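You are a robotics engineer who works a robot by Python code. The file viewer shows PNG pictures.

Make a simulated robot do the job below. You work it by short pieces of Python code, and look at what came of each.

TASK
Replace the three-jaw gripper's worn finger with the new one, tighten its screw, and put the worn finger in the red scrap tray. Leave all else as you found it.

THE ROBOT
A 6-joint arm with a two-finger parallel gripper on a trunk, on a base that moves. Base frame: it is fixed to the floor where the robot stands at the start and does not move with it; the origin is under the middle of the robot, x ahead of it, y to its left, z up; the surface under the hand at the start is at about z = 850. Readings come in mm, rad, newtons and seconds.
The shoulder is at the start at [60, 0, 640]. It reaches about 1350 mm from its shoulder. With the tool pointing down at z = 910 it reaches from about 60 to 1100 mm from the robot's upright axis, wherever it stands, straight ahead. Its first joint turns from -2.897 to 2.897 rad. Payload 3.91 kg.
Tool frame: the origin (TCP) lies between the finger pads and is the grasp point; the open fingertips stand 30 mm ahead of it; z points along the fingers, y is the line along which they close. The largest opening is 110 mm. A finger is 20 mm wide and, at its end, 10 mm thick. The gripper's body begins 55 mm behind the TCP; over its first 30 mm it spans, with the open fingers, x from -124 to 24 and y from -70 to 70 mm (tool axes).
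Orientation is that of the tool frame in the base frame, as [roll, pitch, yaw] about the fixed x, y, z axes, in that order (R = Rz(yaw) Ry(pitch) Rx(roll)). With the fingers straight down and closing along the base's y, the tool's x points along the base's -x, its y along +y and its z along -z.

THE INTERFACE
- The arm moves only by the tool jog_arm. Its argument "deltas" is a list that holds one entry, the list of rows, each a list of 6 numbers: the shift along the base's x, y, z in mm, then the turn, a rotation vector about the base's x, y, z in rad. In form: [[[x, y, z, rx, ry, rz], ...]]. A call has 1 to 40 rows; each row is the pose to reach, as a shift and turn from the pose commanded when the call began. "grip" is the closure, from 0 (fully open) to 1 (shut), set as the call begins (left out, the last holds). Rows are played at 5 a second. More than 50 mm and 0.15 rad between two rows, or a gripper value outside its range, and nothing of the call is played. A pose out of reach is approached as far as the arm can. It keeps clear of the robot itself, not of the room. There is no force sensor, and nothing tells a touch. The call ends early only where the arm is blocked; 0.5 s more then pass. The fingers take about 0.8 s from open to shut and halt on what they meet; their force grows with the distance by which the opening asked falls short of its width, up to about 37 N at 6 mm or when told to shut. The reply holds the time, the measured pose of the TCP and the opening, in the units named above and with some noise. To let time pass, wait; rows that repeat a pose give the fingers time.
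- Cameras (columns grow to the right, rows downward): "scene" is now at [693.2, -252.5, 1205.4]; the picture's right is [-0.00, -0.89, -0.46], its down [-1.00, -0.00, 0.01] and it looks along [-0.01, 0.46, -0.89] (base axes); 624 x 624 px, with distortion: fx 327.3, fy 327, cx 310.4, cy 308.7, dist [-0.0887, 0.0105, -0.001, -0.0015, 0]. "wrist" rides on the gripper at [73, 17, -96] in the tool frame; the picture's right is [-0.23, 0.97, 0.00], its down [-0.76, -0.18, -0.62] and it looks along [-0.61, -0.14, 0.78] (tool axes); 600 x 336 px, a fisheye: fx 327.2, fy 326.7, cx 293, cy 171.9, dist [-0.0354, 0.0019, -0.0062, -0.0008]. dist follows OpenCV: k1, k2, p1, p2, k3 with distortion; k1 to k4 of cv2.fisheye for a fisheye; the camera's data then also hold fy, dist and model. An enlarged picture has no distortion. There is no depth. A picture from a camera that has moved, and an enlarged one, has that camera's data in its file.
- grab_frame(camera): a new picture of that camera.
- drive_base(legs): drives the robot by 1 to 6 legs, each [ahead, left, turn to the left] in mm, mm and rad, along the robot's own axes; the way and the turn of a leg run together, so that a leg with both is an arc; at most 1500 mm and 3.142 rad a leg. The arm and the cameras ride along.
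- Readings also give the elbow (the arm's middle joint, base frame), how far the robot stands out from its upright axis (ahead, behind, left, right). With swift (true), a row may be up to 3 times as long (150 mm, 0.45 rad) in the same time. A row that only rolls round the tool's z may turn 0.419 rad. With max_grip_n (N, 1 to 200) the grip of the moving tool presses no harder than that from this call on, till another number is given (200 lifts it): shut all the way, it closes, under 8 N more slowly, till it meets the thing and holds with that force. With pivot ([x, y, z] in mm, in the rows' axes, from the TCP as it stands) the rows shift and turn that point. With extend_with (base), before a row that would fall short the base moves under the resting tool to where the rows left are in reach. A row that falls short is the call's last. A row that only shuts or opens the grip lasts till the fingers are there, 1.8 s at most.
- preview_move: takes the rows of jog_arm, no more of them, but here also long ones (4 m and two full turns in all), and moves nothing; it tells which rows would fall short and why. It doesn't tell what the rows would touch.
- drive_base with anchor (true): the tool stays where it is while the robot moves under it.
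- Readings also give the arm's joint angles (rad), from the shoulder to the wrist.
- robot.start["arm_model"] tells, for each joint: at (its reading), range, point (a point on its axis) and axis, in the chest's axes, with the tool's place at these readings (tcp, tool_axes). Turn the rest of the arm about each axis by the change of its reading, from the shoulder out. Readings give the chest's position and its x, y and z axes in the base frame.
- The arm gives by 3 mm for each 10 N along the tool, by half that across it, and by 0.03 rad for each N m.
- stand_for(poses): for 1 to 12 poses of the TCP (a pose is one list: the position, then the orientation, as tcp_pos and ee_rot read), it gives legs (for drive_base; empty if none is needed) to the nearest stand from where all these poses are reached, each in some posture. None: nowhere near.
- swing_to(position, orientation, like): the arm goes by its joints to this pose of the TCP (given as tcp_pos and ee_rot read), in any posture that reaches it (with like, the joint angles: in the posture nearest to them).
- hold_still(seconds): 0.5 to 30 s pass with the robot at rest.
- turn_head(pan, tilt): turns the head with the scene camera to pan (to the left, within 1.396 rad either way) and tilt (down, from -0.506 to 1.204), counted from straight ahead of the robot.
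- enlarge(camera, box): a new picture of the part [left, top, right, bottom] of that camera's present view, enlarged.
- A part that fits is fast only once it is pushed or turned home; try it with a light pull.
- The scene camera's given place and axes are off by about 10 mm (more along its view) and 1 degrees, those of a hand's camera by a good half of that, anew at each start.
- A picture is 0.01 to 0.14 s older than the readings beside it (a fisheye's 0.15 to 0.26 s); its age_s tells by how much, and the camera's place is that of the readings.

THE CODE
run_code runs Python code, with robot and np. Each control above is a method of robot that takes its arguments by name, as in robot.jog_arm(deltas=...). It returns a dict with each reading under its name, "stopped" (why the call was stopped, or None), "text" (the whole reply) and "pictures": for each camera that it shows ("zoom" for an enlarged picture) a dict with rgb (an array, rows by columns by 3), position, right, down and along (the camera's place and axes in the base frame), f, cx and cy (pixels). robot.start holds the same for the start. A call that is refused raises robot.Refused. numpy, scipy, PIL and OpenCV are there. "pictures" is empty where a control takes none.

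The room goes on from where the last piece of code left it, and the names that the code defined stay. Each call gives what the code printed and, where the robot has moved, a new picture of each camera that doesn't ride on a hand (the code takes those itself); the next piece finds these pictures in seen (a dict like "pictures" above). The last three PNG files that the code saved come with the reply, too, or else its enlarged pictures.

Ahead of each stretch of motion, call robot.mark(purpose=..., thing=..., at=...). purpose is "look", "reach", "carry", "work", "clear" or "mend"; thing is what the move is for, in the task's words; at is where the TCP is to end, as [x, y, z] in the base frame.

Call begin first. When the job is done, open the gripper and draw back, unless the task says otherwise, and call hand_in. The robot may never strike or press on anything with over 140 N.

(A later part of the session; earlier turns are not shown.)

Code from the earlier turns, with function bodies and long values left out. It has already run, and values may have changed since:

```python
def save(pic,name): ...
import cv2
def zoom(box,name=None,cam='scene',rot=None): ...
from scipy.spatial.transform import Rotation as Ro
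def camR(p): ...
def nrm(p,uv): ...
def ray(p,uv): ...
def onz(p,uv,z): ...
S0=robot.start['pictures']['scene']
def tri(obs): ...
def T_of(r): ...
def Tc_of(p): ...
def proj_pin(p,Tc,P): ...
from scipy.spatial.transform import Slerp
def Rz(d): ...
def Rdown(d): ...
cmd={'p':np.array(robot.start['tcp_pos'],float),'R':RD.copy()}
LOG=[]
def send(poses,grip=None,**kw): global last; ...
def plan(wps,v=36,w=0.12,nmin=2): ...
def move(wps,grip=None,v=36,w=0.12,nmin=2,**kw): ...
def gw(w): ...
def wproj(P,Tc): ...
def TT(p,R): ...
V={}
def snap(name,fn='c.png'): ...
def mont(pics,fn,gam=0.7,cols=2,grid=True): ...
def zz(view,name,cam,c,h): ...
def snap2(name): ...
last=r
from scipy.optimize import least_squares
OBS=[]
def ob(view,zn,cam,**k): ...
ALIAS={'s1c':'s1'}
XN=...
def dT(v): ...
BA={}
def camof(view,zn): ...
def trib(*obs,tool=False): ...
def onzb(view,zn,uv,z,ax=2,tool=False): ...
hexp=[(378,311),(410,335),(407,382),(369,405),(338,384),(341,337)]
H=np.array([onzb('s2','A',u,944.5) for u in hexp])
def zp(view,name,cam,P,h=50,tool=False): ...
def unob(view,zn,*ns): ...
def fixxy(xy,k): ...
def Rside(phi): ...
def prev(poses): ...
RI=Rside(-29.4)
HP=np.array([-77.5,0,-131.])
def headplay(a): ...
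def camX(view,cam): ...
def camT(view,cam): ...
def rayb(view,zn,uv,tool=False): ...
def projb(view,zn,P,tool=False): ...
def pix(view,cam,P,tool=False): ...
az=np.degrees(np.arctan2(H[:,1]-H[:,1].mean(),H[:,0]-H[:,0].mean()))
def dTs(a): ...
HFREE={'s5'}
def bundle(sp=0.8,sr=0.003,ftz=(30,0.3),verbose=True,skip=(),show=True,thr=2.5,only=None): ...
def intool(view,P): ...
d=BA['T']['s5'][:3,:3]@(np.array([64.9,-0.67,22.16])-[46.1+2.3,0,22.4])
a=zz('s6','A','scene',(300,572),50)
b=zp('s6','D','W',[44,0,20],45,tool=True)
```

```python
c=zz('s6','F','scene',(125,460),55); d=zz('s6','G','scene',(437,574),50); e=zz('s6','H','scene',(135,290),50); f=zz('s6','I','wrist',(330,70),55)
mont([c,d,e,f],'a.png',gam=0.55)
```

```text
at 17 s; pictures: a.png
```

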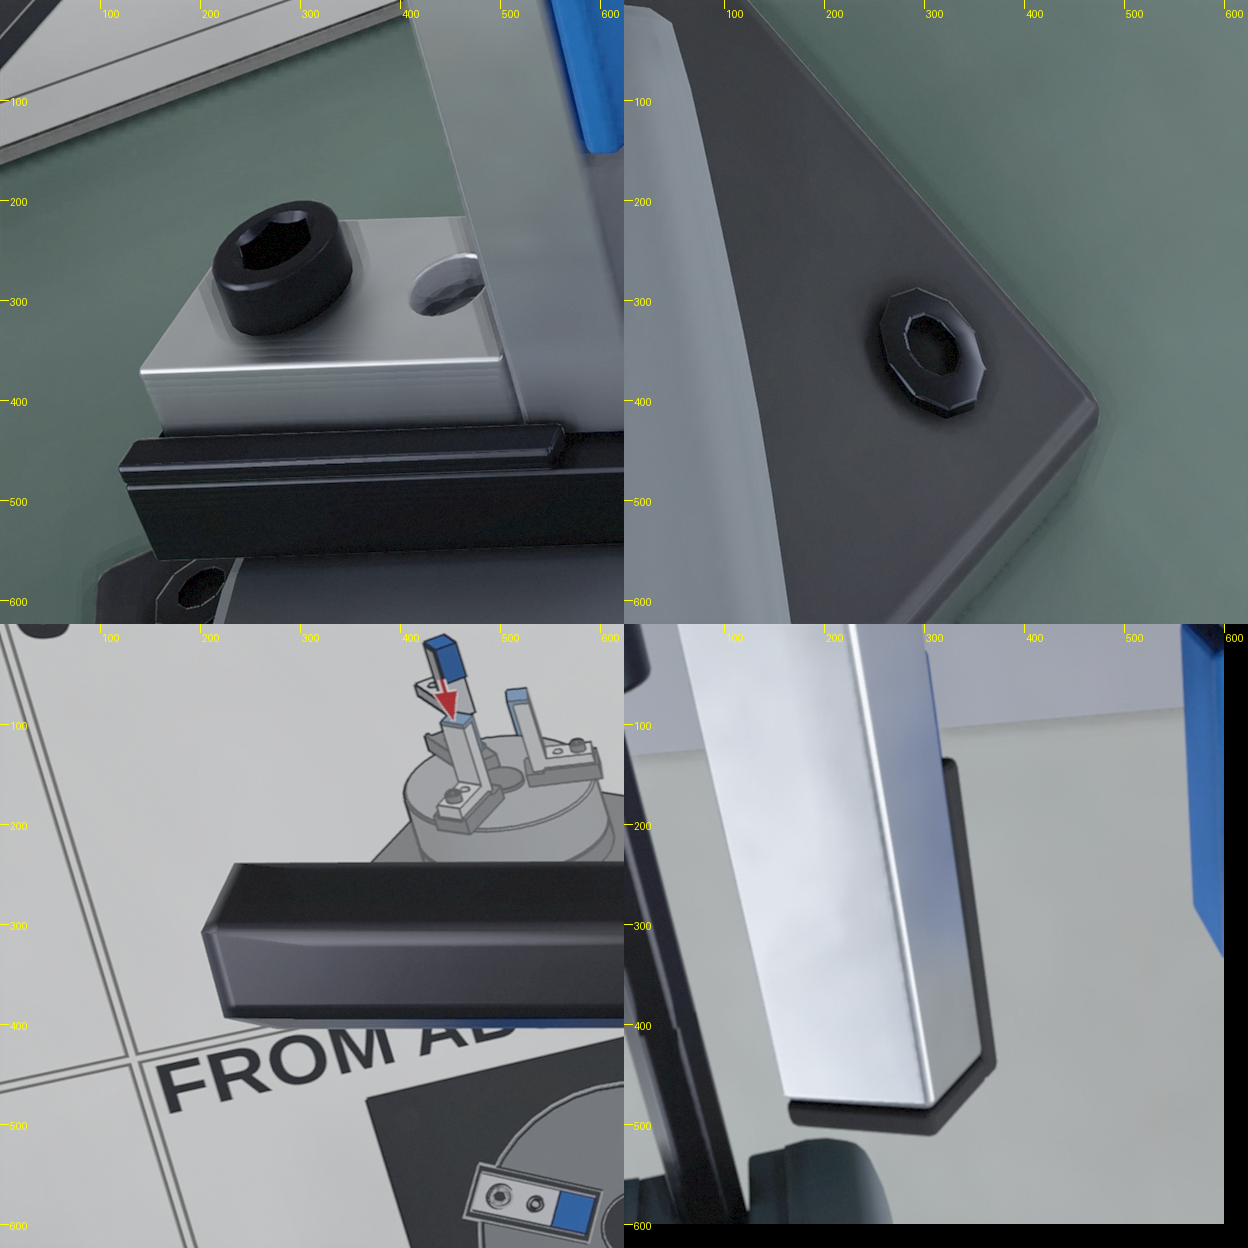

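```python
HFREE.add('s6')
ob('s6','A','C',tKL=(312,301),F1p=(285,556)); ob('s6','D','W',tKL=(327,232),tKR=(279,243),F1m=(71,125),F1p=(287,93))
ob('s6','F','C',S2=(275,245),F2=(141,372),PC=(201,588)); ob('s5','F','C',F2=(127,408)); ob('s2','B','C',F2=(310,486))
ob('s6','G','C',PA=(308,345)); ob('s6','H','C',tSm=(202,307),tSp=(225,393)); ob('s6','I','W',C1m=(163,474),C1p=(307,479))
unob('s5','B','fmp','fmm')
bundle(only=('s5','s6'),show=('S1','tKL','tKR','F1p','F1m'))
print('screw in tool',intool('s5',BA['P']['S1']),intool('s6',BA['P']['S1']))
def circ(c,r,n=48,R=np.eye(3),a0=0): a=np.radians(a0)+np.arange(n+1)*2*np.pi/n; return np.array(c)+np.c_[r*np.cos(a),r*np.sin(a),0*a]@R.T
def over(view,zn,world=(),tool=(),gam=0.5):
    a=(np.asarray(V[view]['z'][zn]['rgb'])/255.)**gam*255; a=np.ascontiguousarray(a.astype(np.uint8))
    for L,t,col in [(l,False,(255,0,0)) for l in world]+[(l,True,(0,255,0)) for l in tool]:
        u=projb(view,zn,L,t); cv2.polylines(a,[np.round(u*16).astype(np.int32)],False,col,1,cv2.LINE_AA,4)
    return a
Rx_=np.array([[0,0,1.],[1,0,0],[0,1,0]])
S=BA['P']['S1']; wl=[circ(S,5),circ(S-[0,0,6],5),circ(S,3.06,6,a0=0.6)]; tl=[circ([46.2,0,22.4],2.887,6,Rx_)]
mont([over('s6','A',wl,tl),over('s6','D',wl,tl)],'a.png',gam=1)
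```

```text
rms 0.6998797248194057 finger [ 9.4   0.81 30.08 -0.14]
 big s5 E C1m [2.88 2.77]
 big s5 E C1p [4.47 0.76]
 big s5 G PA [-5.56  0.14]
s5 [-2.13 -0.99 -0.73] [-2.21 -2.57  0.9 ] head [ 3.35 -0.55 -0.8   2.37  7.25 -6.19]
s6 [-0.29  1.56 -0.34] [1.85 1.79 0.21] head [ 3.32 -0.92 -1.34  2.91 -2.05 -0.63]
A [-107.78   38.92  -44.17] [  5.25 -19.4    7.13]
C [-69.33  -3.2  -32.78] [  5.05 -23.67   4.69]
W [ 67.42  14.93 -85.83] [14.77  0.26  8.64]
{'F1m': [582.4, -16.7, 938.0], 'F1p': [581.5, -1.2, 938.1], 'S1': [590.8, -8.4, 944.0], 'tKL': [46.1, 1.5, 19.5], 'tKR': [46.2, -1.3, 19.6]}
screw in tool [65.75 -0.58 21.95] [48.43  0.75 23.43]
at 17 s; pictures: a.png
```

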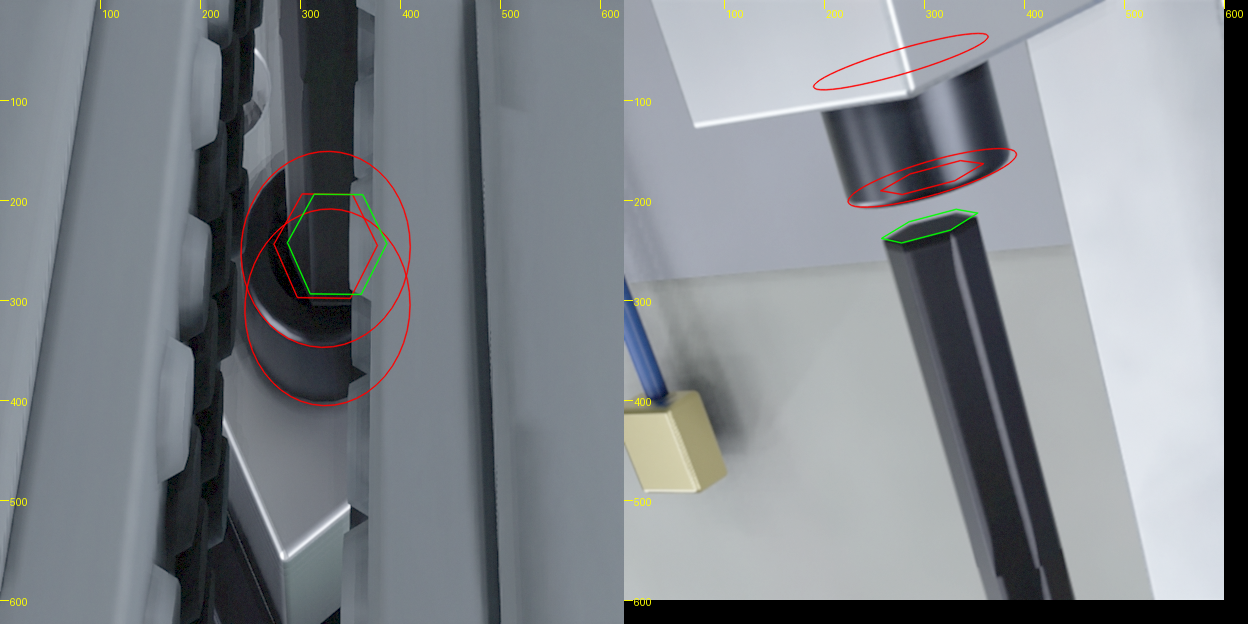

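```python
def errs(vs):
    for v in vs:
        C=V[v]['cmd']; out=[]
        for T in(BA['T'][v],V[v]['T'],Tc_of(V[v]['full'])@np.linalg.inv(XN['W'])):
            out.append(np.r_[T[:3,3]-C[:3,3],Ro.from_matrix(T[:3,:3]@C[:3,:3].T).as_rotvec()*1000].round(1))
        print(v,'real',out[0],'read',out[1],'wcam',out[2])
errs(['s0','s1','s2','s3','s4','s5','s6'])
for l in LOG: print(l[4])
```

```text
s0 real [ 0.2 -0.8 -0.6  0.8 -1.6 -0.1] read [ 0.   0.   0.   0.6 -2.   0.6] wcam [1.2 0.4 0.1 2.7 1.8 0.1]
s1 real [ 0.3  0.7  2.9 -1.8  1.5 -3.7] read [ 0.1  0.6  3.4 -3.6  3.  -3.9] wcam [-0.4  1.5  4.1 -0.4 -0.2 -2.6]
s2 real [-0.6  0.5  2.3 -8.7 -3.1 -2. ] read [-1.1  0.1  2.1 -2.3 -5.7 -1.3] wcam [-1.1  0.1  2.1 -2.3 -5.7 -1.3]
s3 real [0.3 0.3 1.  1.4 2.  1.8] read [ 1.   0.3  1.9 -0.2  2.6  0.9] wcam [ 0.2  1.5  0.8  1.3 -1.5  0.3]
s4 real [-0.3 -0.4  0.6 -0.5  3.6 -0. ] read [-0.9  0.1  0.6 -0.2  3.6  0.9] wcam [ 0.2  0.7  1.   0.8 -2.2  1. ]
s5 real [-0.4  0.9  3.7 -4.3 -2.5  3.3] read [ 0.7  1.4  1.6 -3.8  0.2  1.1] wcam [-0.1  0.5  3.1 -3.   3.5  5.8]
s6 real [-1.6  0.9  3.  -3.7  0.7  0.3] read [-2.1 -0.6  2.7 -4.7 -0.7  2.1] wcam [-1.6  1.4  4.7 -2.9  0.9  5.1]
[0.108, -0.159, 0.0, 1.662, -0.003, 1.637, 0.382]
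[-0.131, -0.152, 0.0, 1.74, -0.005, 1.546, 1.143]
[-0.414, -0.038, 0.0, 1.897, 0.0, 1.281, 1.918]
[-0.414, -0.028, 0.0, 1.937, 0.0, 1.232, 1.918]
[-0.414, -0.028, 0.0, 1.937, 0.0, 1.232, 1.918]
[-0.3, -0.354, 0.0, 2.389, -1.976, 0.908, 2.173]
[-0.3, -0.346, 0.0, 2.414, -2.0, 0.923, 2.213]
at 17 s; pictures: none, as the robot has not moved
```

```python
d=BA['T']['s6'][:3,:3]@np.array([0.8,0.58,1.35]); print(d)
r=move([(cmd['p']+d,cmd['R'])],v=8,nmin=2)
def look7(name):
    snap2(name); a=zz(name,'A','scene',(300,572),50); b=zp(name,'D','W',[44,0,20],45,tool=True); mont([a,b],'a.png',gam=0.5)
look7('s7')
```

```text
[ 1.46 -0.16 -0.8 ]
t 18.0 rows 3 tcp [572.1   1.3 991.7] err [-1.03 -0.23  3.1 ] rot mrad [-1.52  0.95  4.13] w 4.4
at 18 s; pictures: scene, a.png
```

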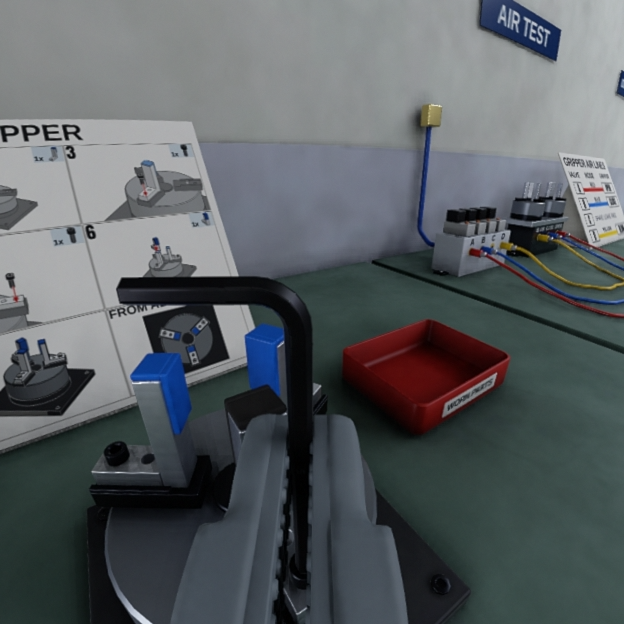

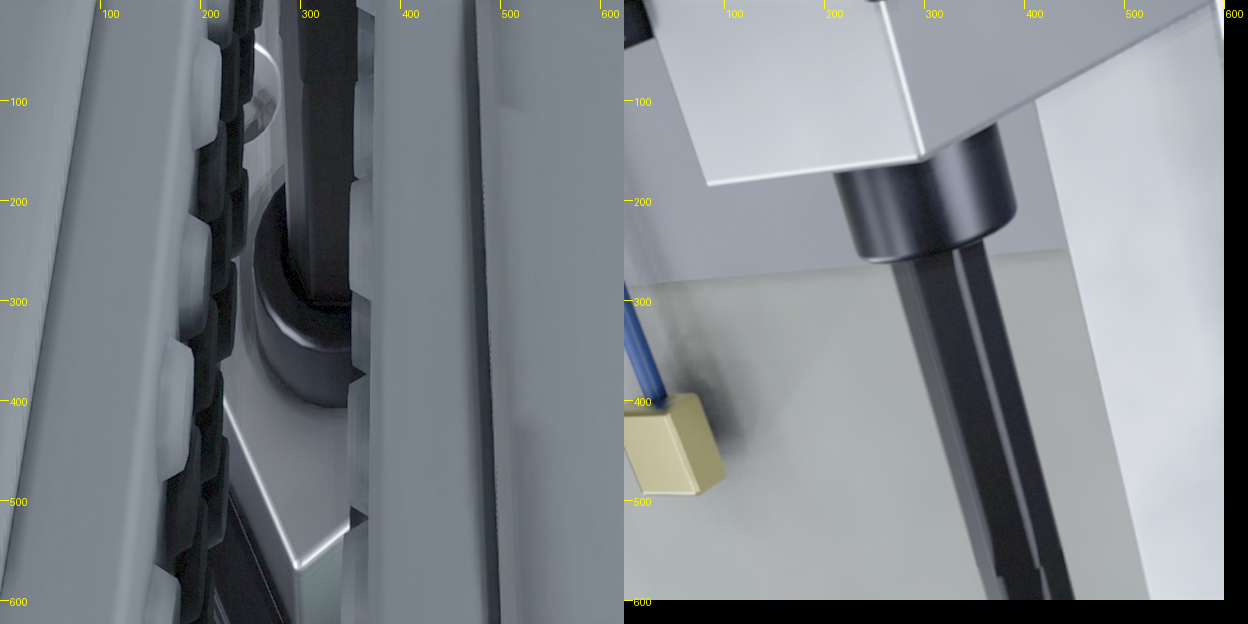

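```python
def settle(t=0.5):
    global last
    r=robot.hold_still(seconds=t); last=r; T=T_of(r)
    print('t',r['t'],'err',T[:3,3]-cmd['p'],Ro.from_matrix(T[:3,:3]@cmd['R'].T).as_rotvec()*1000,'w',r['grip_width']); return r
settle(); look7('s7b')
for n in 'AD':
    a=cv2.cvtColor(np.asarray(V['s7']['z'][n]['rgb']).astype(np.uint8),cv2.COLOR_RGB2GRAY).astype(np.float32); b=cv2.cvtColor(np.asarray(V['s7b']['z'][n]['rgb']).astype(np.uint8),cv2.COLOR_RGB2GRAY).astype(np.float32)
    sl=(slice(520,620),slice(250,340)) if n=='A' else (slice(100,220),slice(40,340))
    print(n,cv2.phaseCorrelate(a[sl],b[sl]))
```

```text
t 18.5 err [-0.93 -0.23  3.1 ] [-2.05  1.9   1.13] w 4.4
A ((0.612294222730668, 0.5479471570299594), 0.8551652196248373)
D ((-7.568193090155262, -0.13368669376485087), 0.2711872232225206)
at 19 s; pictures: scene, a.png
```

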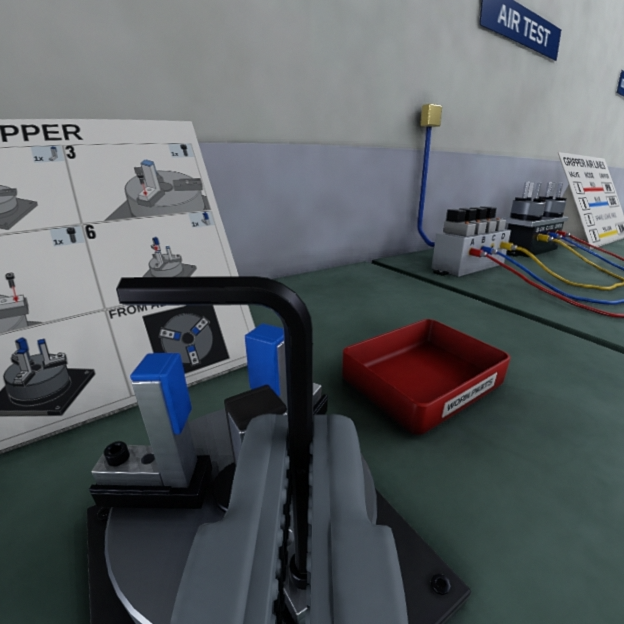

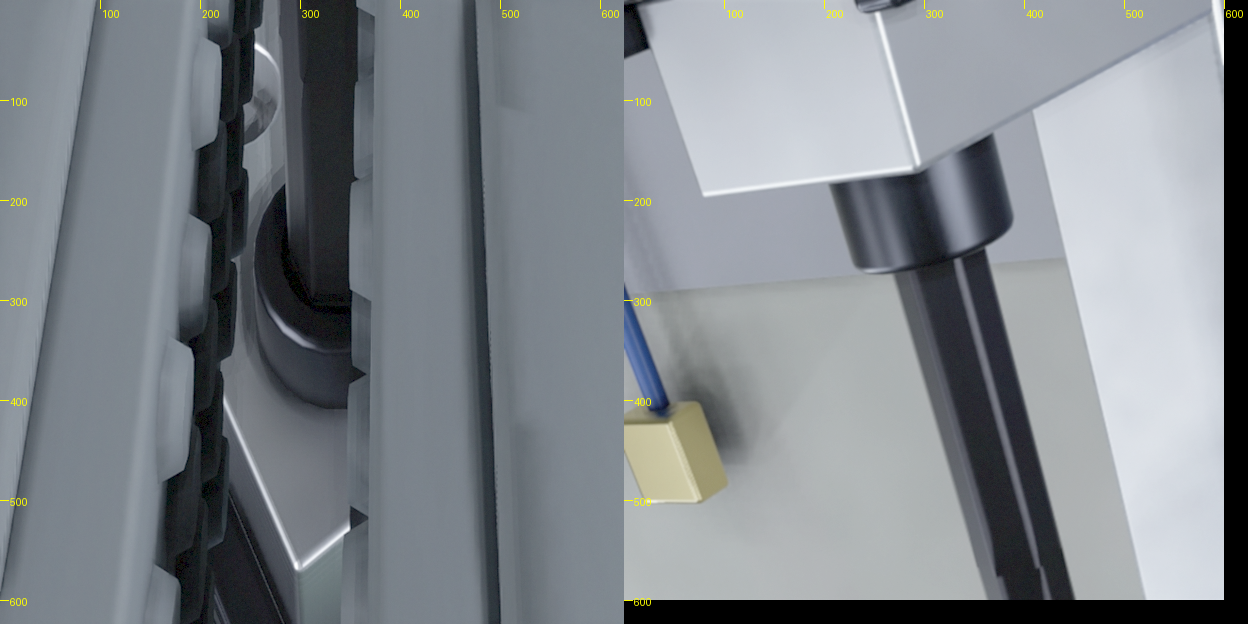

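```python
c=zz('s7b','F','scene',(125,460),55); d=zz('s7b','G','scene',(437,574),50); e=zz('s7b','H','scene',(135,290),50); f=zz('s7b','I','wrist',(330,70),55)
mont([c,d,e,f],'a.png',gam=0.55)
import inspect
STALE={'s1','s2','s3','s5','s6'}
for v in STALE: V[v+'w']=dict(V[v])
OBS[:]=[((o[0]+'w',)+o[1:]) if (o[0] in STALE and o[1]=='W') else o for o in OBS]
```

```text
at 19 s; pictures: a.png
```

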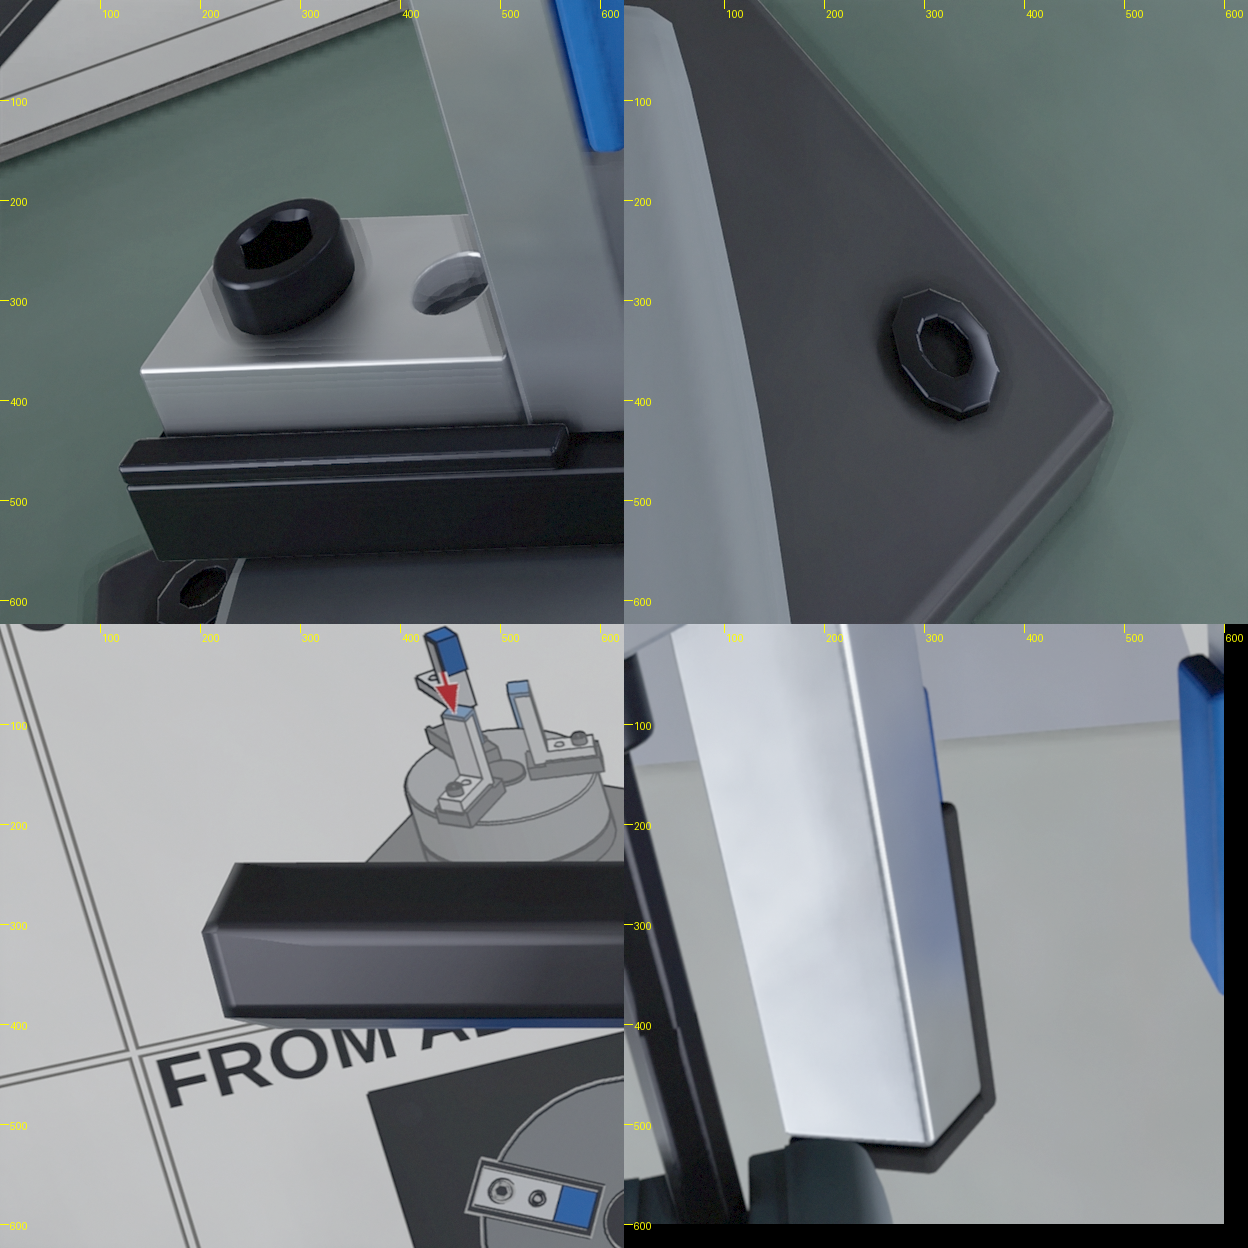

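```python
HG={'s5':'side','s6':'side','s7b':'side'}; HFREE={'side'}
def bundle(sp=0.8,sr=0.003,ftz=(30,0.3),verbose=True,skip=(),show=True,thr=2.5,only=None):
    O=[o for o in OBS if o[0] not in skip]; hg=lambda v:HG.get(v,v)
    views=sorted({ALIAS.get(o[0],o[0]) for o in O}); cams=sorted({o[1] for o in O}); names=sorted({o[2] for o in O if o[2][0]!='f'}); hv=sorted({hg(o[0]) for o in O if o[1]!='W'})
    P0={}
    for n in names:
        if n in BA['P']: P0[n]=BA['P'][n]; continue
        A=np.eye(3)*1e-6;b=(np.array([0,0,30]) if n[0]=='t' else np.array([600,0,940]))*1e-6
        for v,c,m,xy,f,zn in O:
            if m==n:
                Tc=(np.eye(4) if n[0]=='t' else V[v]['T'])@BA['X'][c]; d=Tc[:3,:3]@np.r_[xy,1]; d/=np.linalg.norm(d); M=np.eye(3)-np.outer(d,d);A=A+M;b=b+M@Tc[:3,3]
        P0[n]=np.linalg.solve(A,b)
    nv,nc,npn,nh=len(views),len(cams),len(names),len(hv); i0=6*(nv+nc); i1=i0+3*npn
    pv=BA.get('prev',{})
    x0=np.r_[np.concatenate([pv.get(('v',v),np.zeros(6)) for v in views]),np.concatenate([pv.get(('c',c),np.zeros(6)) for c in cams]),np.concatenate([P0[n] for n in names]),np.concatenate([pv.get(('h6',v),np.zeros(6)) for v in hv]),9.4,0.6,30,0]
    isf=np.array([o[2][0]=='f' for o in O]); ist=np.array([o[2][0]=='t' for o in O]); vi=np.array([views.index(ALIAS.get(o[0],o[0])) for o in O]); ci=np.array([cams.index(o[1]) for o in O])
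    pi=np.array([0 if o[2][0]=='f' else names.index(o[2]) for o in O]); XY=np.array([o[3] for o in O]); F=np.array([o[4] for o in O]); isw=np.array([o[1]=='W' for o in O])
    hi=np.array([nh if o[1]=='W' else hv.index(hg(o[0])) for o in O])
    sx=np.array([(1 if o[2][1]=='p' else -1) if o[2][0]=='f' else 0 for o in O]); sy=np.array([(1 if o[2][2]=='p' else -1) if o[2][0]=='f' else 0 for o in O]); ww=np.array([V[o[0]]['w'] for o in O])
    sg=np.where(isf|np.array([o[2][:2]=='C1' for o in O]),3.,1.5); TV=np.array([V[v]['T'] for v in views]); XX=np.array([XN[c] for c in cams])
    sh=np.array([np.r_[[3]*3,[.003]*3] if v in HFREE else np.r_[[.2]*3,[.001]*3] for v in hv])
    sv=np.array([np.r_[[3]*3,[.008]*3] if v[-1]=='w' else np.r_[[sp]*3,[sr]*3] for v in views])
    def unpack(x):
        return TV@dTs(x[:6*nv].reshape(-1,6)),XX@dTs(x[6*nv:i0].reshape(-1,6)),x[i0:i1].reshape(-1,3),dTs(np.r_[x[i1:-4],np.zeros(6)].reshape(-1,6)),x[-4:]
    def res(x):
        Tv,X,P,Hs,(a,dd,t,da)=unpack(x)
        Ph=np.c_[P[pi],np.ones(len(O))]; pt=np.einsum('nij,nj->ni',np.linalg.inv(Tv)[vi],Ph); pt[ist]=Ph[ist]
        near=np.where(isw,sx,-sx)
        pt[isf]=np.c_[a*sx+da*sx*near,(ww/2+dd)*sy,np.full(len(O),t),np.ones(len(O))][isf]
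        q=np.einsum('nij,nj->ni',np.linalg.inv(X)[ci],np.einsum('nij,nj->ni',np.linalg.inv(Hs)[hi],pt))
        out=((q[:,:2]/q[:,2:3]-XY)*(F/sg)[:,None]).ravel()
        return np.r_[out,(x[:6*nv].reshape(-1,6)/sv).ravel(),(x[6*nv:i0].reshape(-1,6)/np.r_[[10]*3,[.02]*3]).ravel(),(x[i1:-4].reshape(-1,6)/sh).ravel(),(t-ftz[0])/ftz[1],da/.3,(x[i0:i1]-x0[i0:i1])/300]
    so=least_squares(res,x0,loss='soft_l1',f_scale=2,x_scale='jac',max_nfev=60); x=so.x
    Tv,X,P,Hs,fp=unpack(x); BA.update(T=dict(zip(views,Tv)),X=dict(zip(cams,X)),P=dict(zip(names,P)),fp=fp,H=dict(zip(hv,Hs)))
    for v in HG:
        if HG[v] in BA['H']: BA['H'][v]=BA['H'][HG[v]]
    BA['prev']={**{('v',v):x[6*i:6*i+6] for i,v in enumerate(views)},**{('c',c):x[6*(nv+i):6*(nv+i)+6] for i,c in enumerate(cams)},**{('h6',v):x[i1+6*i:i1+6*i+6] for i,v in enumerate(hv)}}
    if verbose:
        rr=so.fun[:2*len(O)].reshape(-1,2); print('rms',np.sqrt((rr**2).mean()),'finger',fp)
        for o,e in zip(O,rr):
            if np.abs(e).max()>thr: print(' big',o[0],o[5],o[2],e)
        for i,v in enumerate(views):
            if only is None or v in only: print(v,x[6*i:6*i+3],x[6*i+3:6*i+6]*1000,'head',BA['prev'].get(('h6',hg(v)),np.zeros(6))*[1,1,1,1e3,1e3,1e3])
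        for i,c in enumerate(cams): print(c,X[i][:3,3],x[6*(nv+i)+3:6*(nv+i)+6]*1000)
        if show: print({n:BA['P'][n].round(1).tolist() for n in names if show is True or n in show})
ob('s7b','A','C',tKL=(312,301),F1p=(300,567)); ob('s7b','D','W',F1m=(80,194),F1p=(293,168))
ob('s7b','F','C',S2=(277,243),F2=(142,372),PC=(203,588)); ob('s7b','G','C',PA=(321,346)); ob('s7b','H','C',tSm=(202,307),tSp=(225,393)); ob('s7b','I','W',C1m=(163,511),C1p=(307,519))
bundle()
S=BA['P']['S1']; print('screw in tool',intool('s6',S),intool('s7b',S))
KT=(BA['P']['tKL']+BA['P']['tKR'])/2+[0.1,0,2.4]; print(KT)
wl=[circ(S,5),circ(S-[0,0,6],5),circ(S,3.06,6,a0=0.6)]; tl=[circ(KT,2.887,6,Rx_)]
mont([over('s7b','A',wl,tl),over('s7b','D',wl,tl)],'a.png',gam=1)
errs(['s0','s1','s2','s3','s4','s5','s6','s7b'])
```

```text
rms 0.44864684796844106 finger [ 9.41  0.85 30.01 -0.03]
s0 [-0.2  -0.23 -0.19] [-0.3   0.88  1.24] head [ 0.05 -0.04  0.01 -0.11  0.14  0.24]
s1 [0.14 0.19 0.06] [-1.61 -1.18  0.47] head [-0.05  0.03 -0.01  0.06 -0.15 -0.21]
s1w [0.28 0.49 0.28] [-1.34 -5.16  0.48] head [0. 0. 0. 0. 0. 0.]
s2 [-0.23 -0.03 -0.06] [ 1.44 -2.44 -0.25] head [-0.05 -0.24 -0.09  0.41 -0.25 -0.08]
s2w [-1.24 -0.66 -1.13] [ 1.93  1.17 -4.65] head [0. 0. 0. 0. 0. 0.]
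s3 [ 0.06 -0.43  0.83] [0.53 1.26 0.7 ] head [-0.15  0.25  0.19 -0.13  0.06  0.03]
s3w [ 0.8  -1.02  0.18] [ 0.77 -1.41  0.36] head [0. 0. 0. 0. 0. 0.]
s4 [-0.01  0.15 -0.46] [-0.05 -1.32  0.64] head [-0.23  0.68  0.09 -0.15 -0.18 -0.01]
s5 [-0.45 -1.5   0.59] [-2.94  1.58  1.23] head [ 3.28 -0.77 -1.1  -1.11  0.42  2.24]
s5w [-3.78 -0.08 -3.49] [ 1.52 -1.12 -0.75] head [0. 0. 0. 0. 0. 0.]
s6 [0.11 0.99 0.38] [1.38 0.41 0.63] head [ 3.28 -0.77 -1.1  -1.11  0.42  2.24]
s6w [-2.06  1.19  0.29] [1.42 0.06 2.07] head [0. 0. 0. 0. 0. 0.]
s7b [ 0.67  0.38 -0.85] [ 0.32 -0.47  0.44] head [ 3.28 -0.77 -1.1  -1.11  0.42  2.24]
A [-107.28   38.99  -44.24] [  5.55 -19.36   6.84]
C [-69.79  -3.22 -32.82] [  3.16 -22.29   5.03]
W [ 67.66  15.04 -85.79] [13.79 -0.03  7.84]
{'C1m': [613.4, -14.9, 987.5], 'C1p': [612.5, 0.3, 987.3], 'F1m': [582.4, -16.8, 939.5], 'F1p': [581.5, -1.4, 939.6], 'F2': [668.0, 55.8, 939.5], 'G1m': [612.5, -15.0, 939.4], 'G1p': [611.5, 0.4, 939.5], 'H1': [604.6, -7.8, 939.5], 'H3': [669.5, -40.1, 939.0], 'HA': [620.1, 189.0, 863.7], 'HB': [569.1, 185.9, 863.6], 'HC': [616.4, 251.5, 864.0], 'HD': [565.4, 248.3, 864.1], 'K5': [577.4, 224.8, 869.4], 'KT': [574.5, 271.8, 869.2], 'N1': [767.5, 201.3, 859.5], 'N2': [759.7, 214.7, 859.8], 'NB1': [731.5, 181.0, 850.0], 'NH': [756.0, 203.8, 859.8], 'PA': [583.1, -81.8, 865.2], 'PB': [574.2, 63.5, 865.9], 'PC': [709.9, 71.9, 865.3], 'PD': [718.9, -73.5, 863.6], 'Q0': [593.6, -8.6, 944.9], 'Q120': [589.4, -5.7, 945.4], 'Q60': [592.1, -5.9, 945.7], 'S1': [590.7, -8.6, 945.4], 'S2': [671.7, 44.8, 944.6], 'S3': [677.3, -51.7, 944.3], 'tKL': [46.2, 1.5, 19.6], 'tKR': [46.3, -1.3, 19.7], 'tSm': [-46.9, 32.4, 19.7], 'tSp': [-44.2, 32.2, 19.4]}
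screw in tool [46.68  1.06 22.65] [45.67  0.18 21.84]
[46.37  0.13 22.03]
s0 real [ 0.2 -0.2  0.2  0.9 -1.1 -0.6] read [ 0.   0.   0.   0.6 -2.   0.6] wcam [1.2 0.4 0.1 2.7 1.8 0.1]
s1 real [ 0.1  0.8  3.3 -2.7  1.2 -4.4] read [ 0.1  0.6  3.4 -3.6  3.  -3.9] wcam [-0.4  1.5  4.1 -0.4 -0.2 -2.6]
s2 real [-1.  -0.1  2.2 -5.2 -5.8 -1.1] read [-1.1  0.1  2.1 -2.3 -5.7 -1.3] wcam [-1.1  0.1  2.1 -2.3 -5.7 -1.3]
s3 real [0.6 0.3 1.1 1.  3.2 0.2] read [ 1.   0.3  1.9 -0.2  2.6  0.9] wcam [ 0.2  1.5  0.8  1.3 -1.5  0.3]
s4 real [-0.7  0.1  1.1 -1.6  3.4  0.2] read [-0.9  0.1  0.6 -0.2  3.6  0.9] wcam [ 0.2  0.7  1.   0.8 -2.2  1. ]
s5 real [ 0.5 -0.2  2.1 -1.9  0.9  4.1] read [ 0.7  1.4  1.6 -3.8  0.2  1.1] wcam [-0.1  0.5  3.1 -3.   3.5  5.8]
s6 real [-1.3  0.1  2.6 -4.  -0.7  0.7] read [-2.1 -0.6  2.7 -4.7 -0.7  2.1] wcam [-1.6  1.4  4.7 -2.9  0.9  5.1]
s7b real [-1.5  0.5  2.4 -1.9  1.3  0.8] read [-0.9 -0.2  3.1 -2.1  1.9  1.1] wcam [-1.5  1.   3.   0.4  1.5  4.6]
at 19 s; pictures: a.png
```

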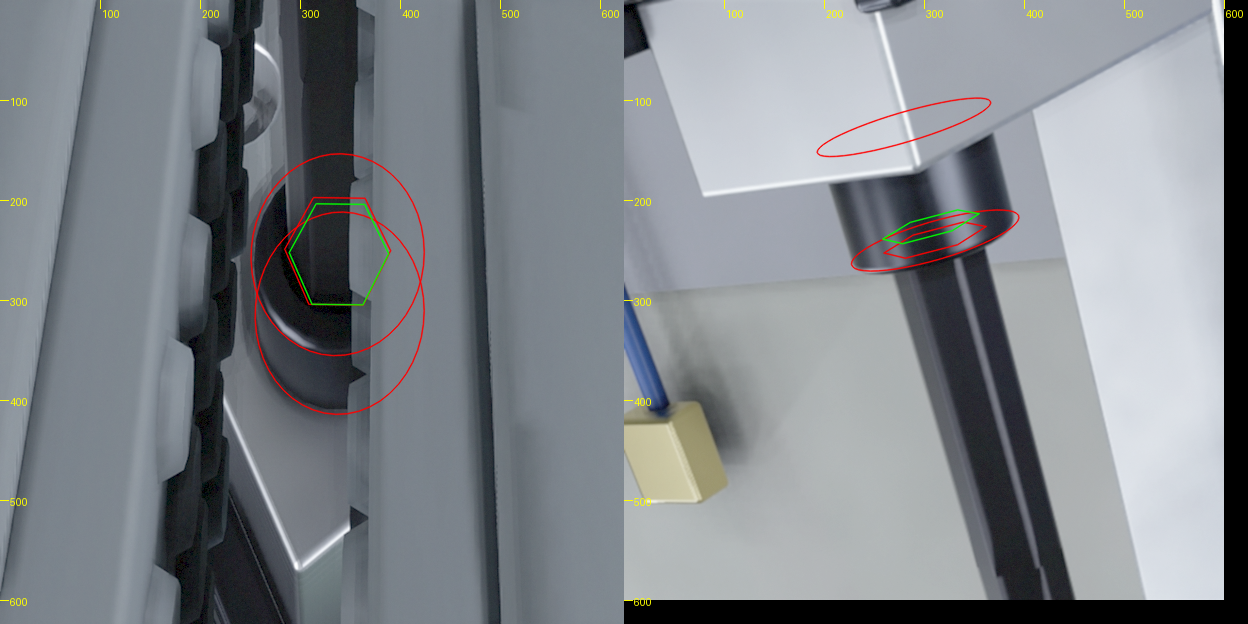

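```python
robot.mark(purpose='work',thing='hex key into the worn finger\'s screw',at=[573,1.5,987.5])
def ease(d,n=4,R=None,tail=2,**kw):
    p0=cmd['p'].copy(); R=cmd['R'] if R is None else R
    u=[(1-np.cos(np.pi*k/n))/2 for k in range(1,n+1)]+[1]*tail
    sl=Slerp([0,1],Ro.from_matrix([cmd['R'],R]))
    return send([(p0+np.array(d)*x,sl(x).as_matrix()) for x in u],**kw)
r=ease([0,0,-4.0],n=4,tail=0); settle(); look7('s8')
V['s8']['z']['H']=zz('s8','H','scene',(135,290),50)
mont([V['s8']['z'][k] for k in 'ADH'],'a.png',gam=0.5)
```

```text
t 19.4 rows 4 tcp [572.1   1.6 991.2] err [-1.03  0.07  6.6 ] rot mrad [-7.27 -4.95  1.13] w 4.4  
t 19.9 err [-0.03  0.87  3.1 ] [-5.73 -0.85  0.13] w 4.4
at 20 s; pictures: scene, a.png
```

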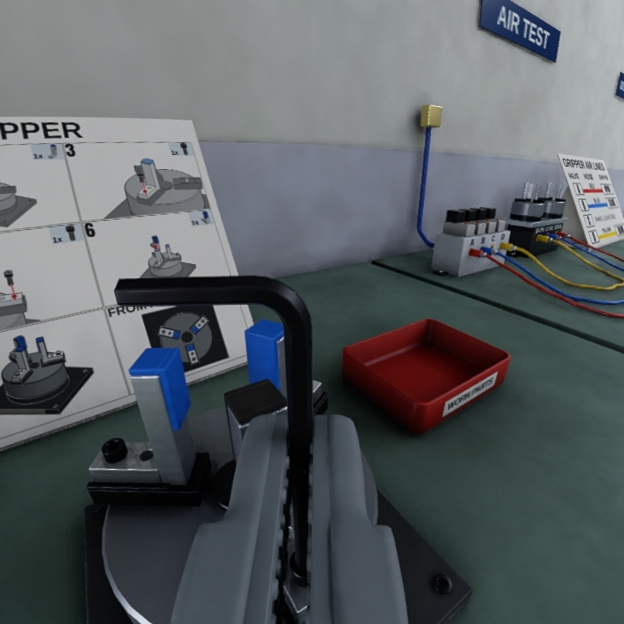

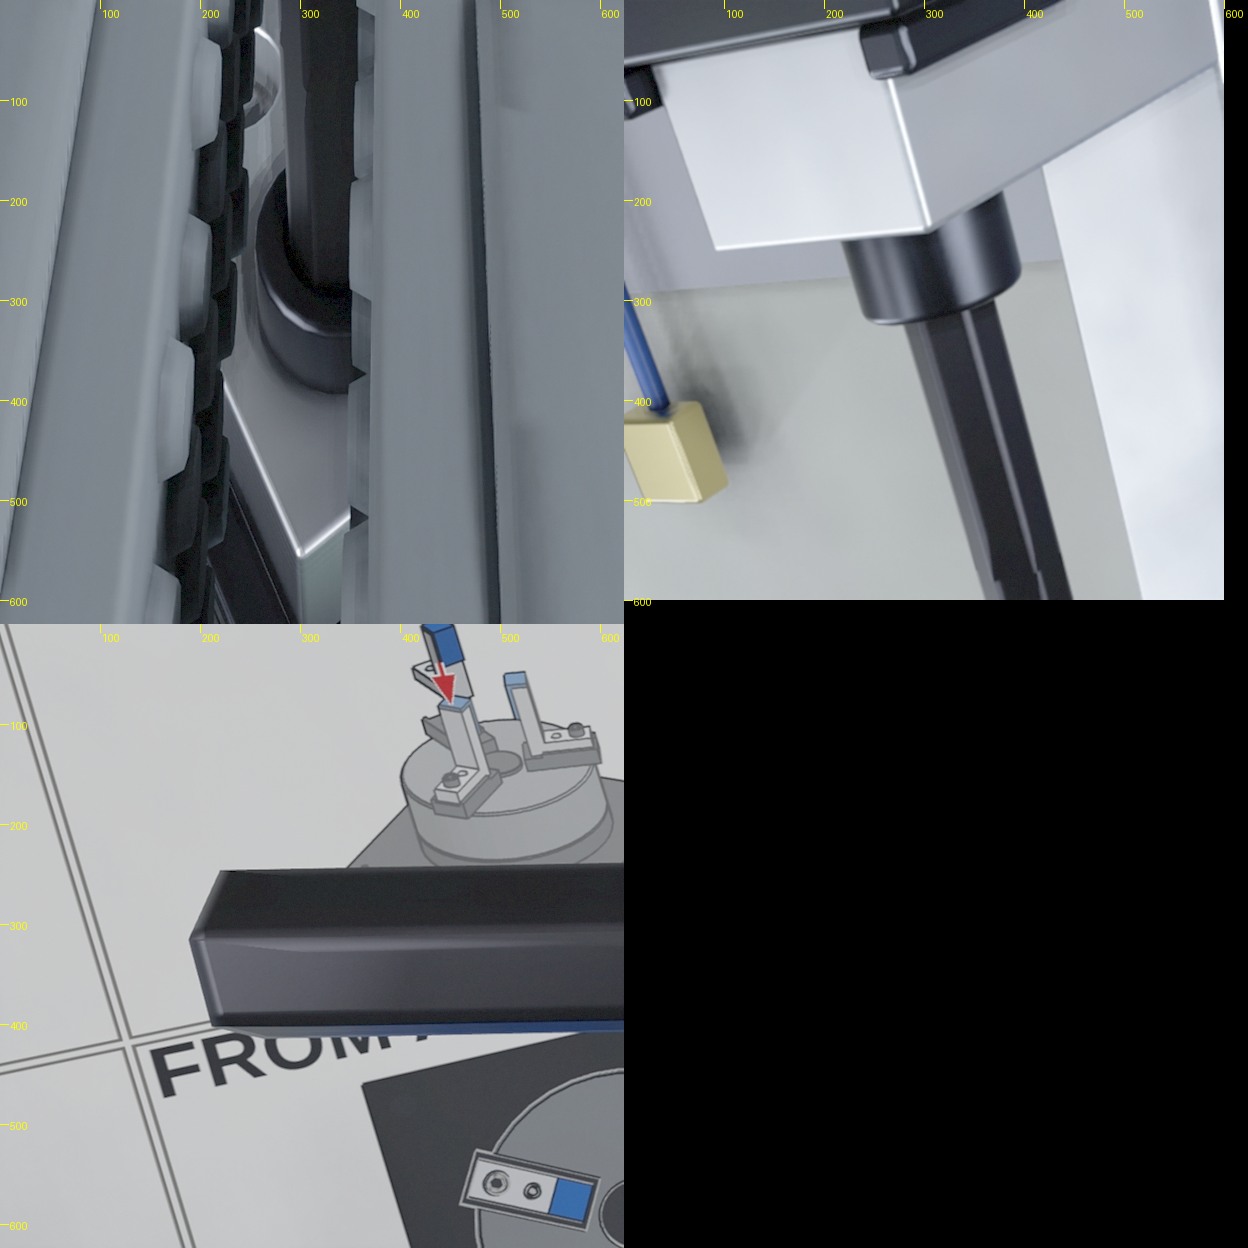

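```python
robot.mark(purpose='clear',thing='hex key standing in the screw',at=[573,1.5,987.5])
r=send([(cmd['p'],cmd['R'])],grip=gw(9.5)); settle(0.6); look7('s9')
zz('s9','H','scene',(135,290),50)
mont([V['s9']['z'][k] for k in 'ADH'],'a.png',gam=0.5)
```

```text
t 20.6 rows 1 tcp [573.1   2.6 985.9] err [-0.03  1.07  1.3 ] rot mrad [ 1.13 -5.69  0.13] w 9.4  
t 21.2 err [-0.13  0.97  1.3 ] [ 1.1  -4.67  1.13] w 9.4
at 21 s; pictures: scene, a.png
```

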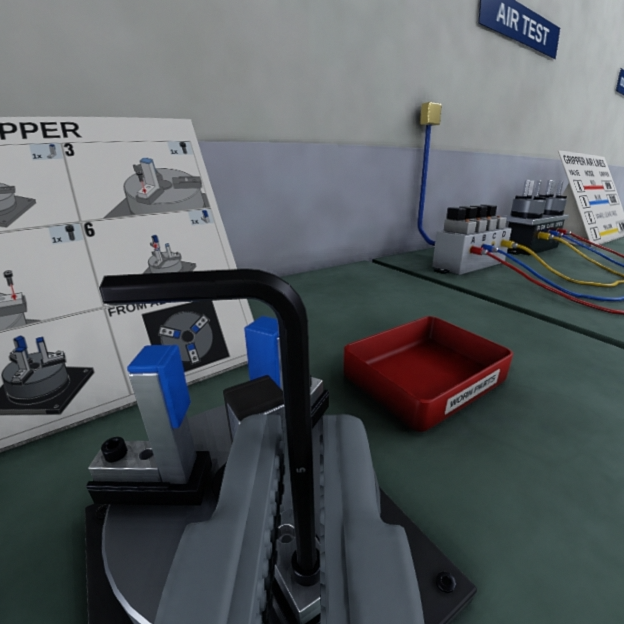

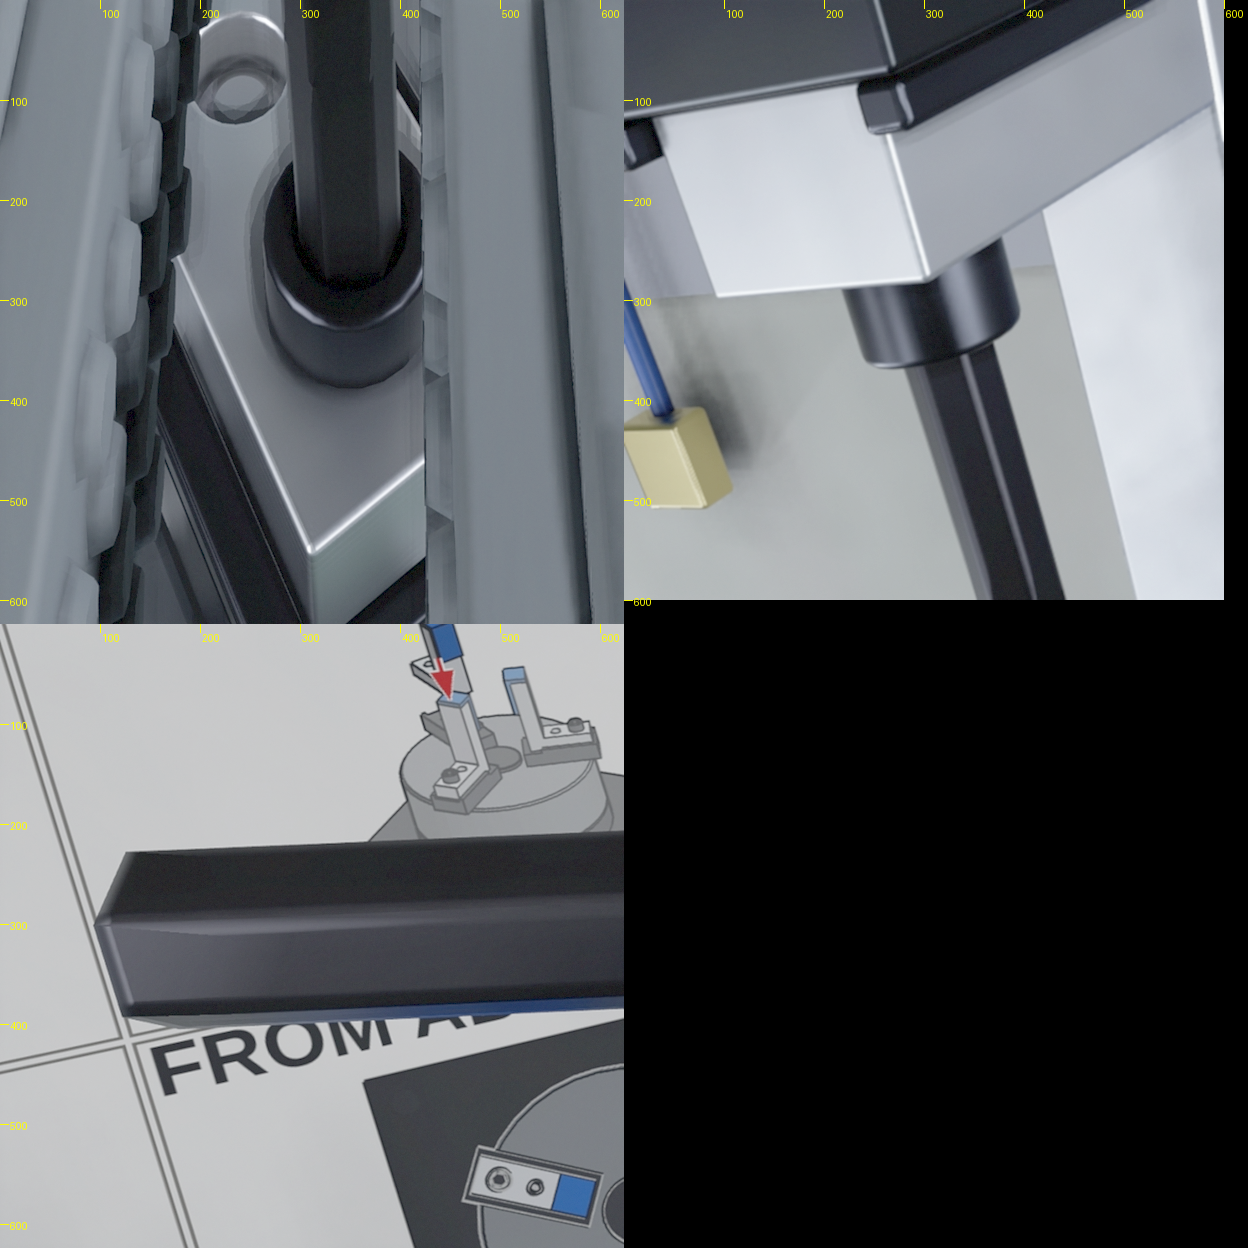

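```python
zz('s9','B','scene',(300,440),60)
r=send([(cmd['p'],cmd['R'])],grip=gw(15)); settle(0.6); look7('s10')
zz('s10','H','scene',(135,290),50); zz('s10','B','scene',(300,440),60)
mont([V['s9']['z']['B'],V['s10']['z']['B'],V['s10']['z']['H'],V['s10']['z']['D']],'a.png',gam=0.5)
```

```text
t 21.8 rows 1 tcp [572.6   2.2 985.8] err [-0.53  0.67  1.2 ] rot mrad [ 0.76 -2.69  1.13] w 15.2  
t 22.4 err [-0.43  0.67  1.2 ] [ 1.05 -3.65 -1.87] w 15.2
at 22 s; pictures: scene, a.png
```

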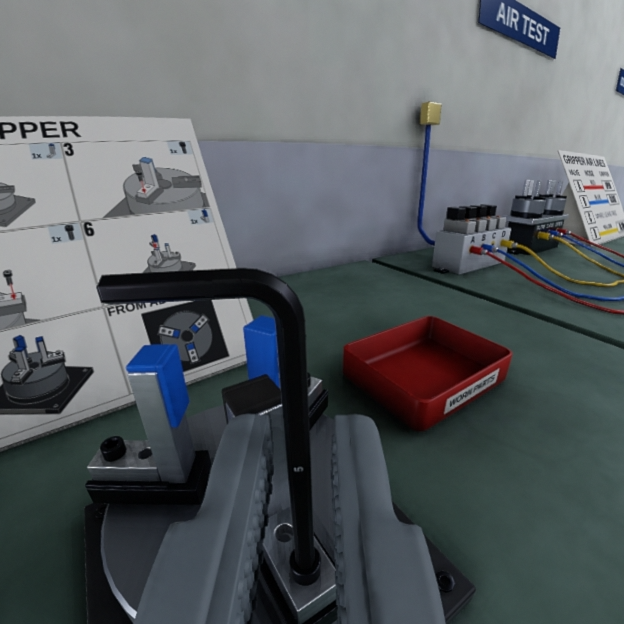

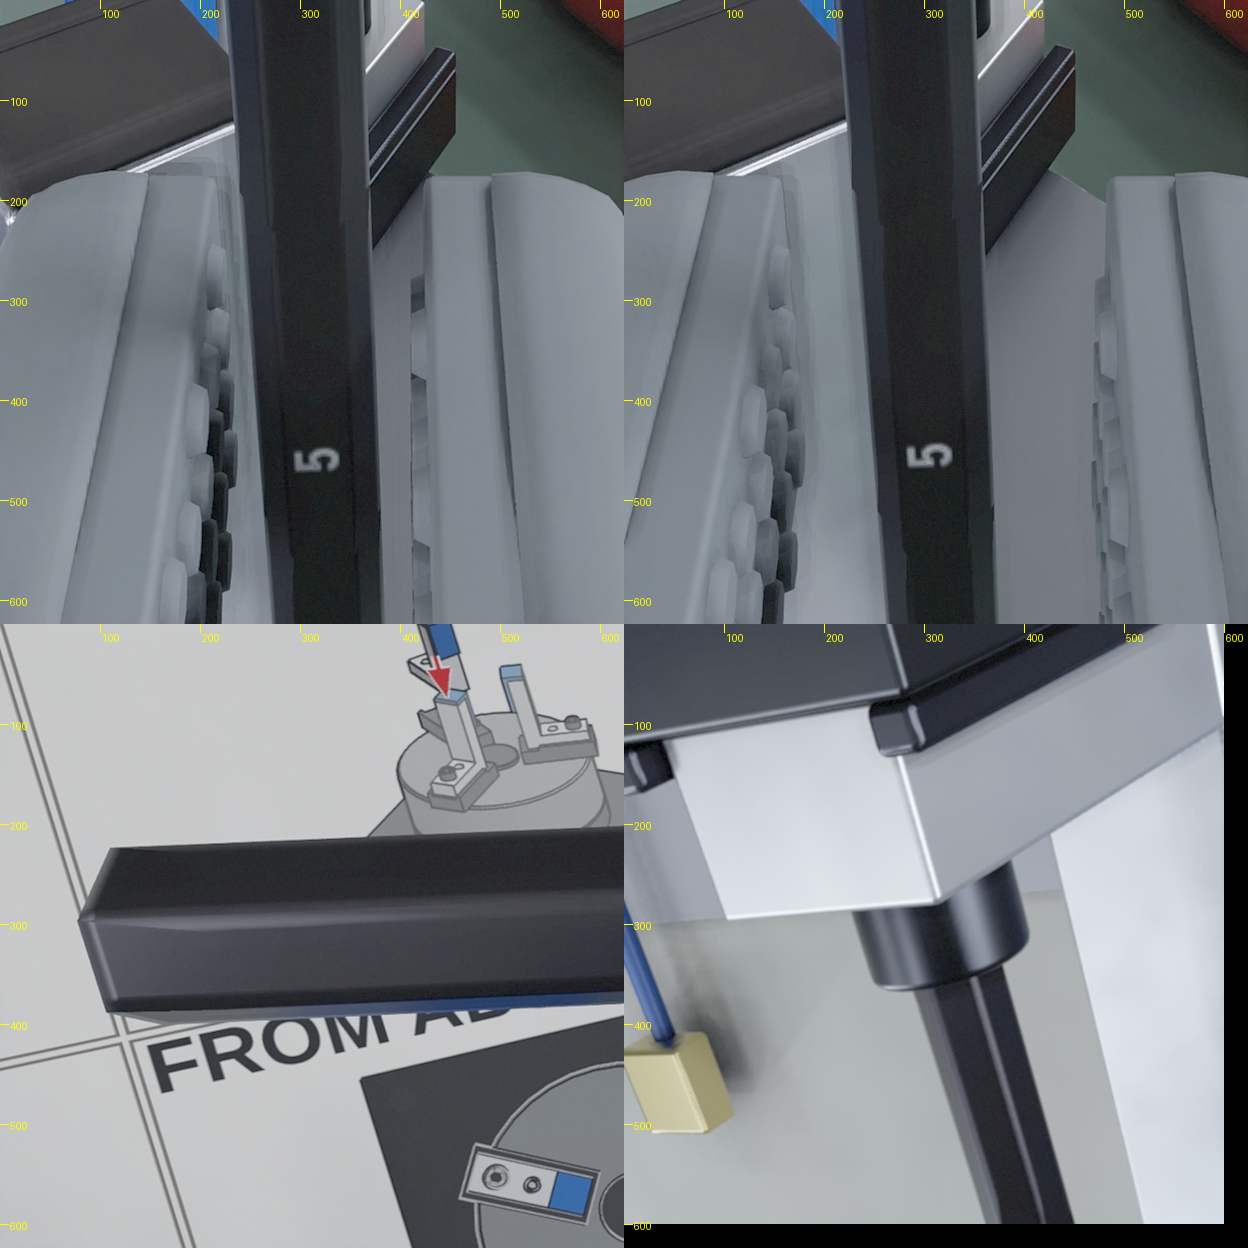

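```python
A_INS=dict(p=cmd['p'].copy(),R=cmd['R'].copy())
S=BA['P']['S1'].copy(); h=RI[:,2]; RV=Rdown(-119.4); ay=RI[:,1]
sl=Slerp([0,1],Ro.from_matrix([RI,RV]))
def byF(F,R): return (np.array(F)-30*R[:,2],R)
Sxy=np.r_[S[:2],0]
way=[byF(Sxy-20*h+[0,0,989],RI),byF(Sxy-32*h+[0,0,1025],sl(.42).as_matrix()),byF(Sxy-12*h+[0,0,1056],sl(.85).as_matrix()),byF(Sxy+2*ay+[0,0,1046],RV)]
pl=plan(way,v=18); print(len(pl),prev(pl))
keypts=np.array([Sxy+[0,0,z] for z in np.arange(945,1034,2.)]+[Sxy+[0,0,1033]+ay*t for t in np.arange(0,36,2.)])
def clear(pl,pts,w):
    out=[]
    for p,R in pl:
        q=(pts-p)@R; best=1e9
        for lo,hi in (([-10,w/2,-55],[10,w/2+18,30]),([-10,-w/2-18,-55],[10,-w/2,30]),([-124,-70,-130],[24,70,-55]),([-100,-30,-80],[-42,30,-15]),([45,-15,-125],[100,45,-70])):
            best=min(best,np.linalg.norm(np.maximum(0,np.maximum(np.array(lo)-q,q-np.array(hi))),axis=1).min())
        out.append(round(best,1))
    return out
print(clear(pl,keypts,15))
```

```text
22 every row is in reach
[np.float64(7.5), np.float64(13.6), np.float64(21.4), np.float64(21.5), np.float64(21.7), np.float64(21.9), np.float64(19.6), np.float64(16.2), np.float64(15.0), np.float64(15.8), np.float64(16.8), np.float64(17.1), np.float64(16.8), np.float64(17.0), np.float64(19.2), np.float64(21.6), np.float64(23.1), np.float64(23.3), np.float64(21.5), np.float64(18.0), np.float64(15.6), np.float64(15.0)]
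at 22 s; pictures: scene
```

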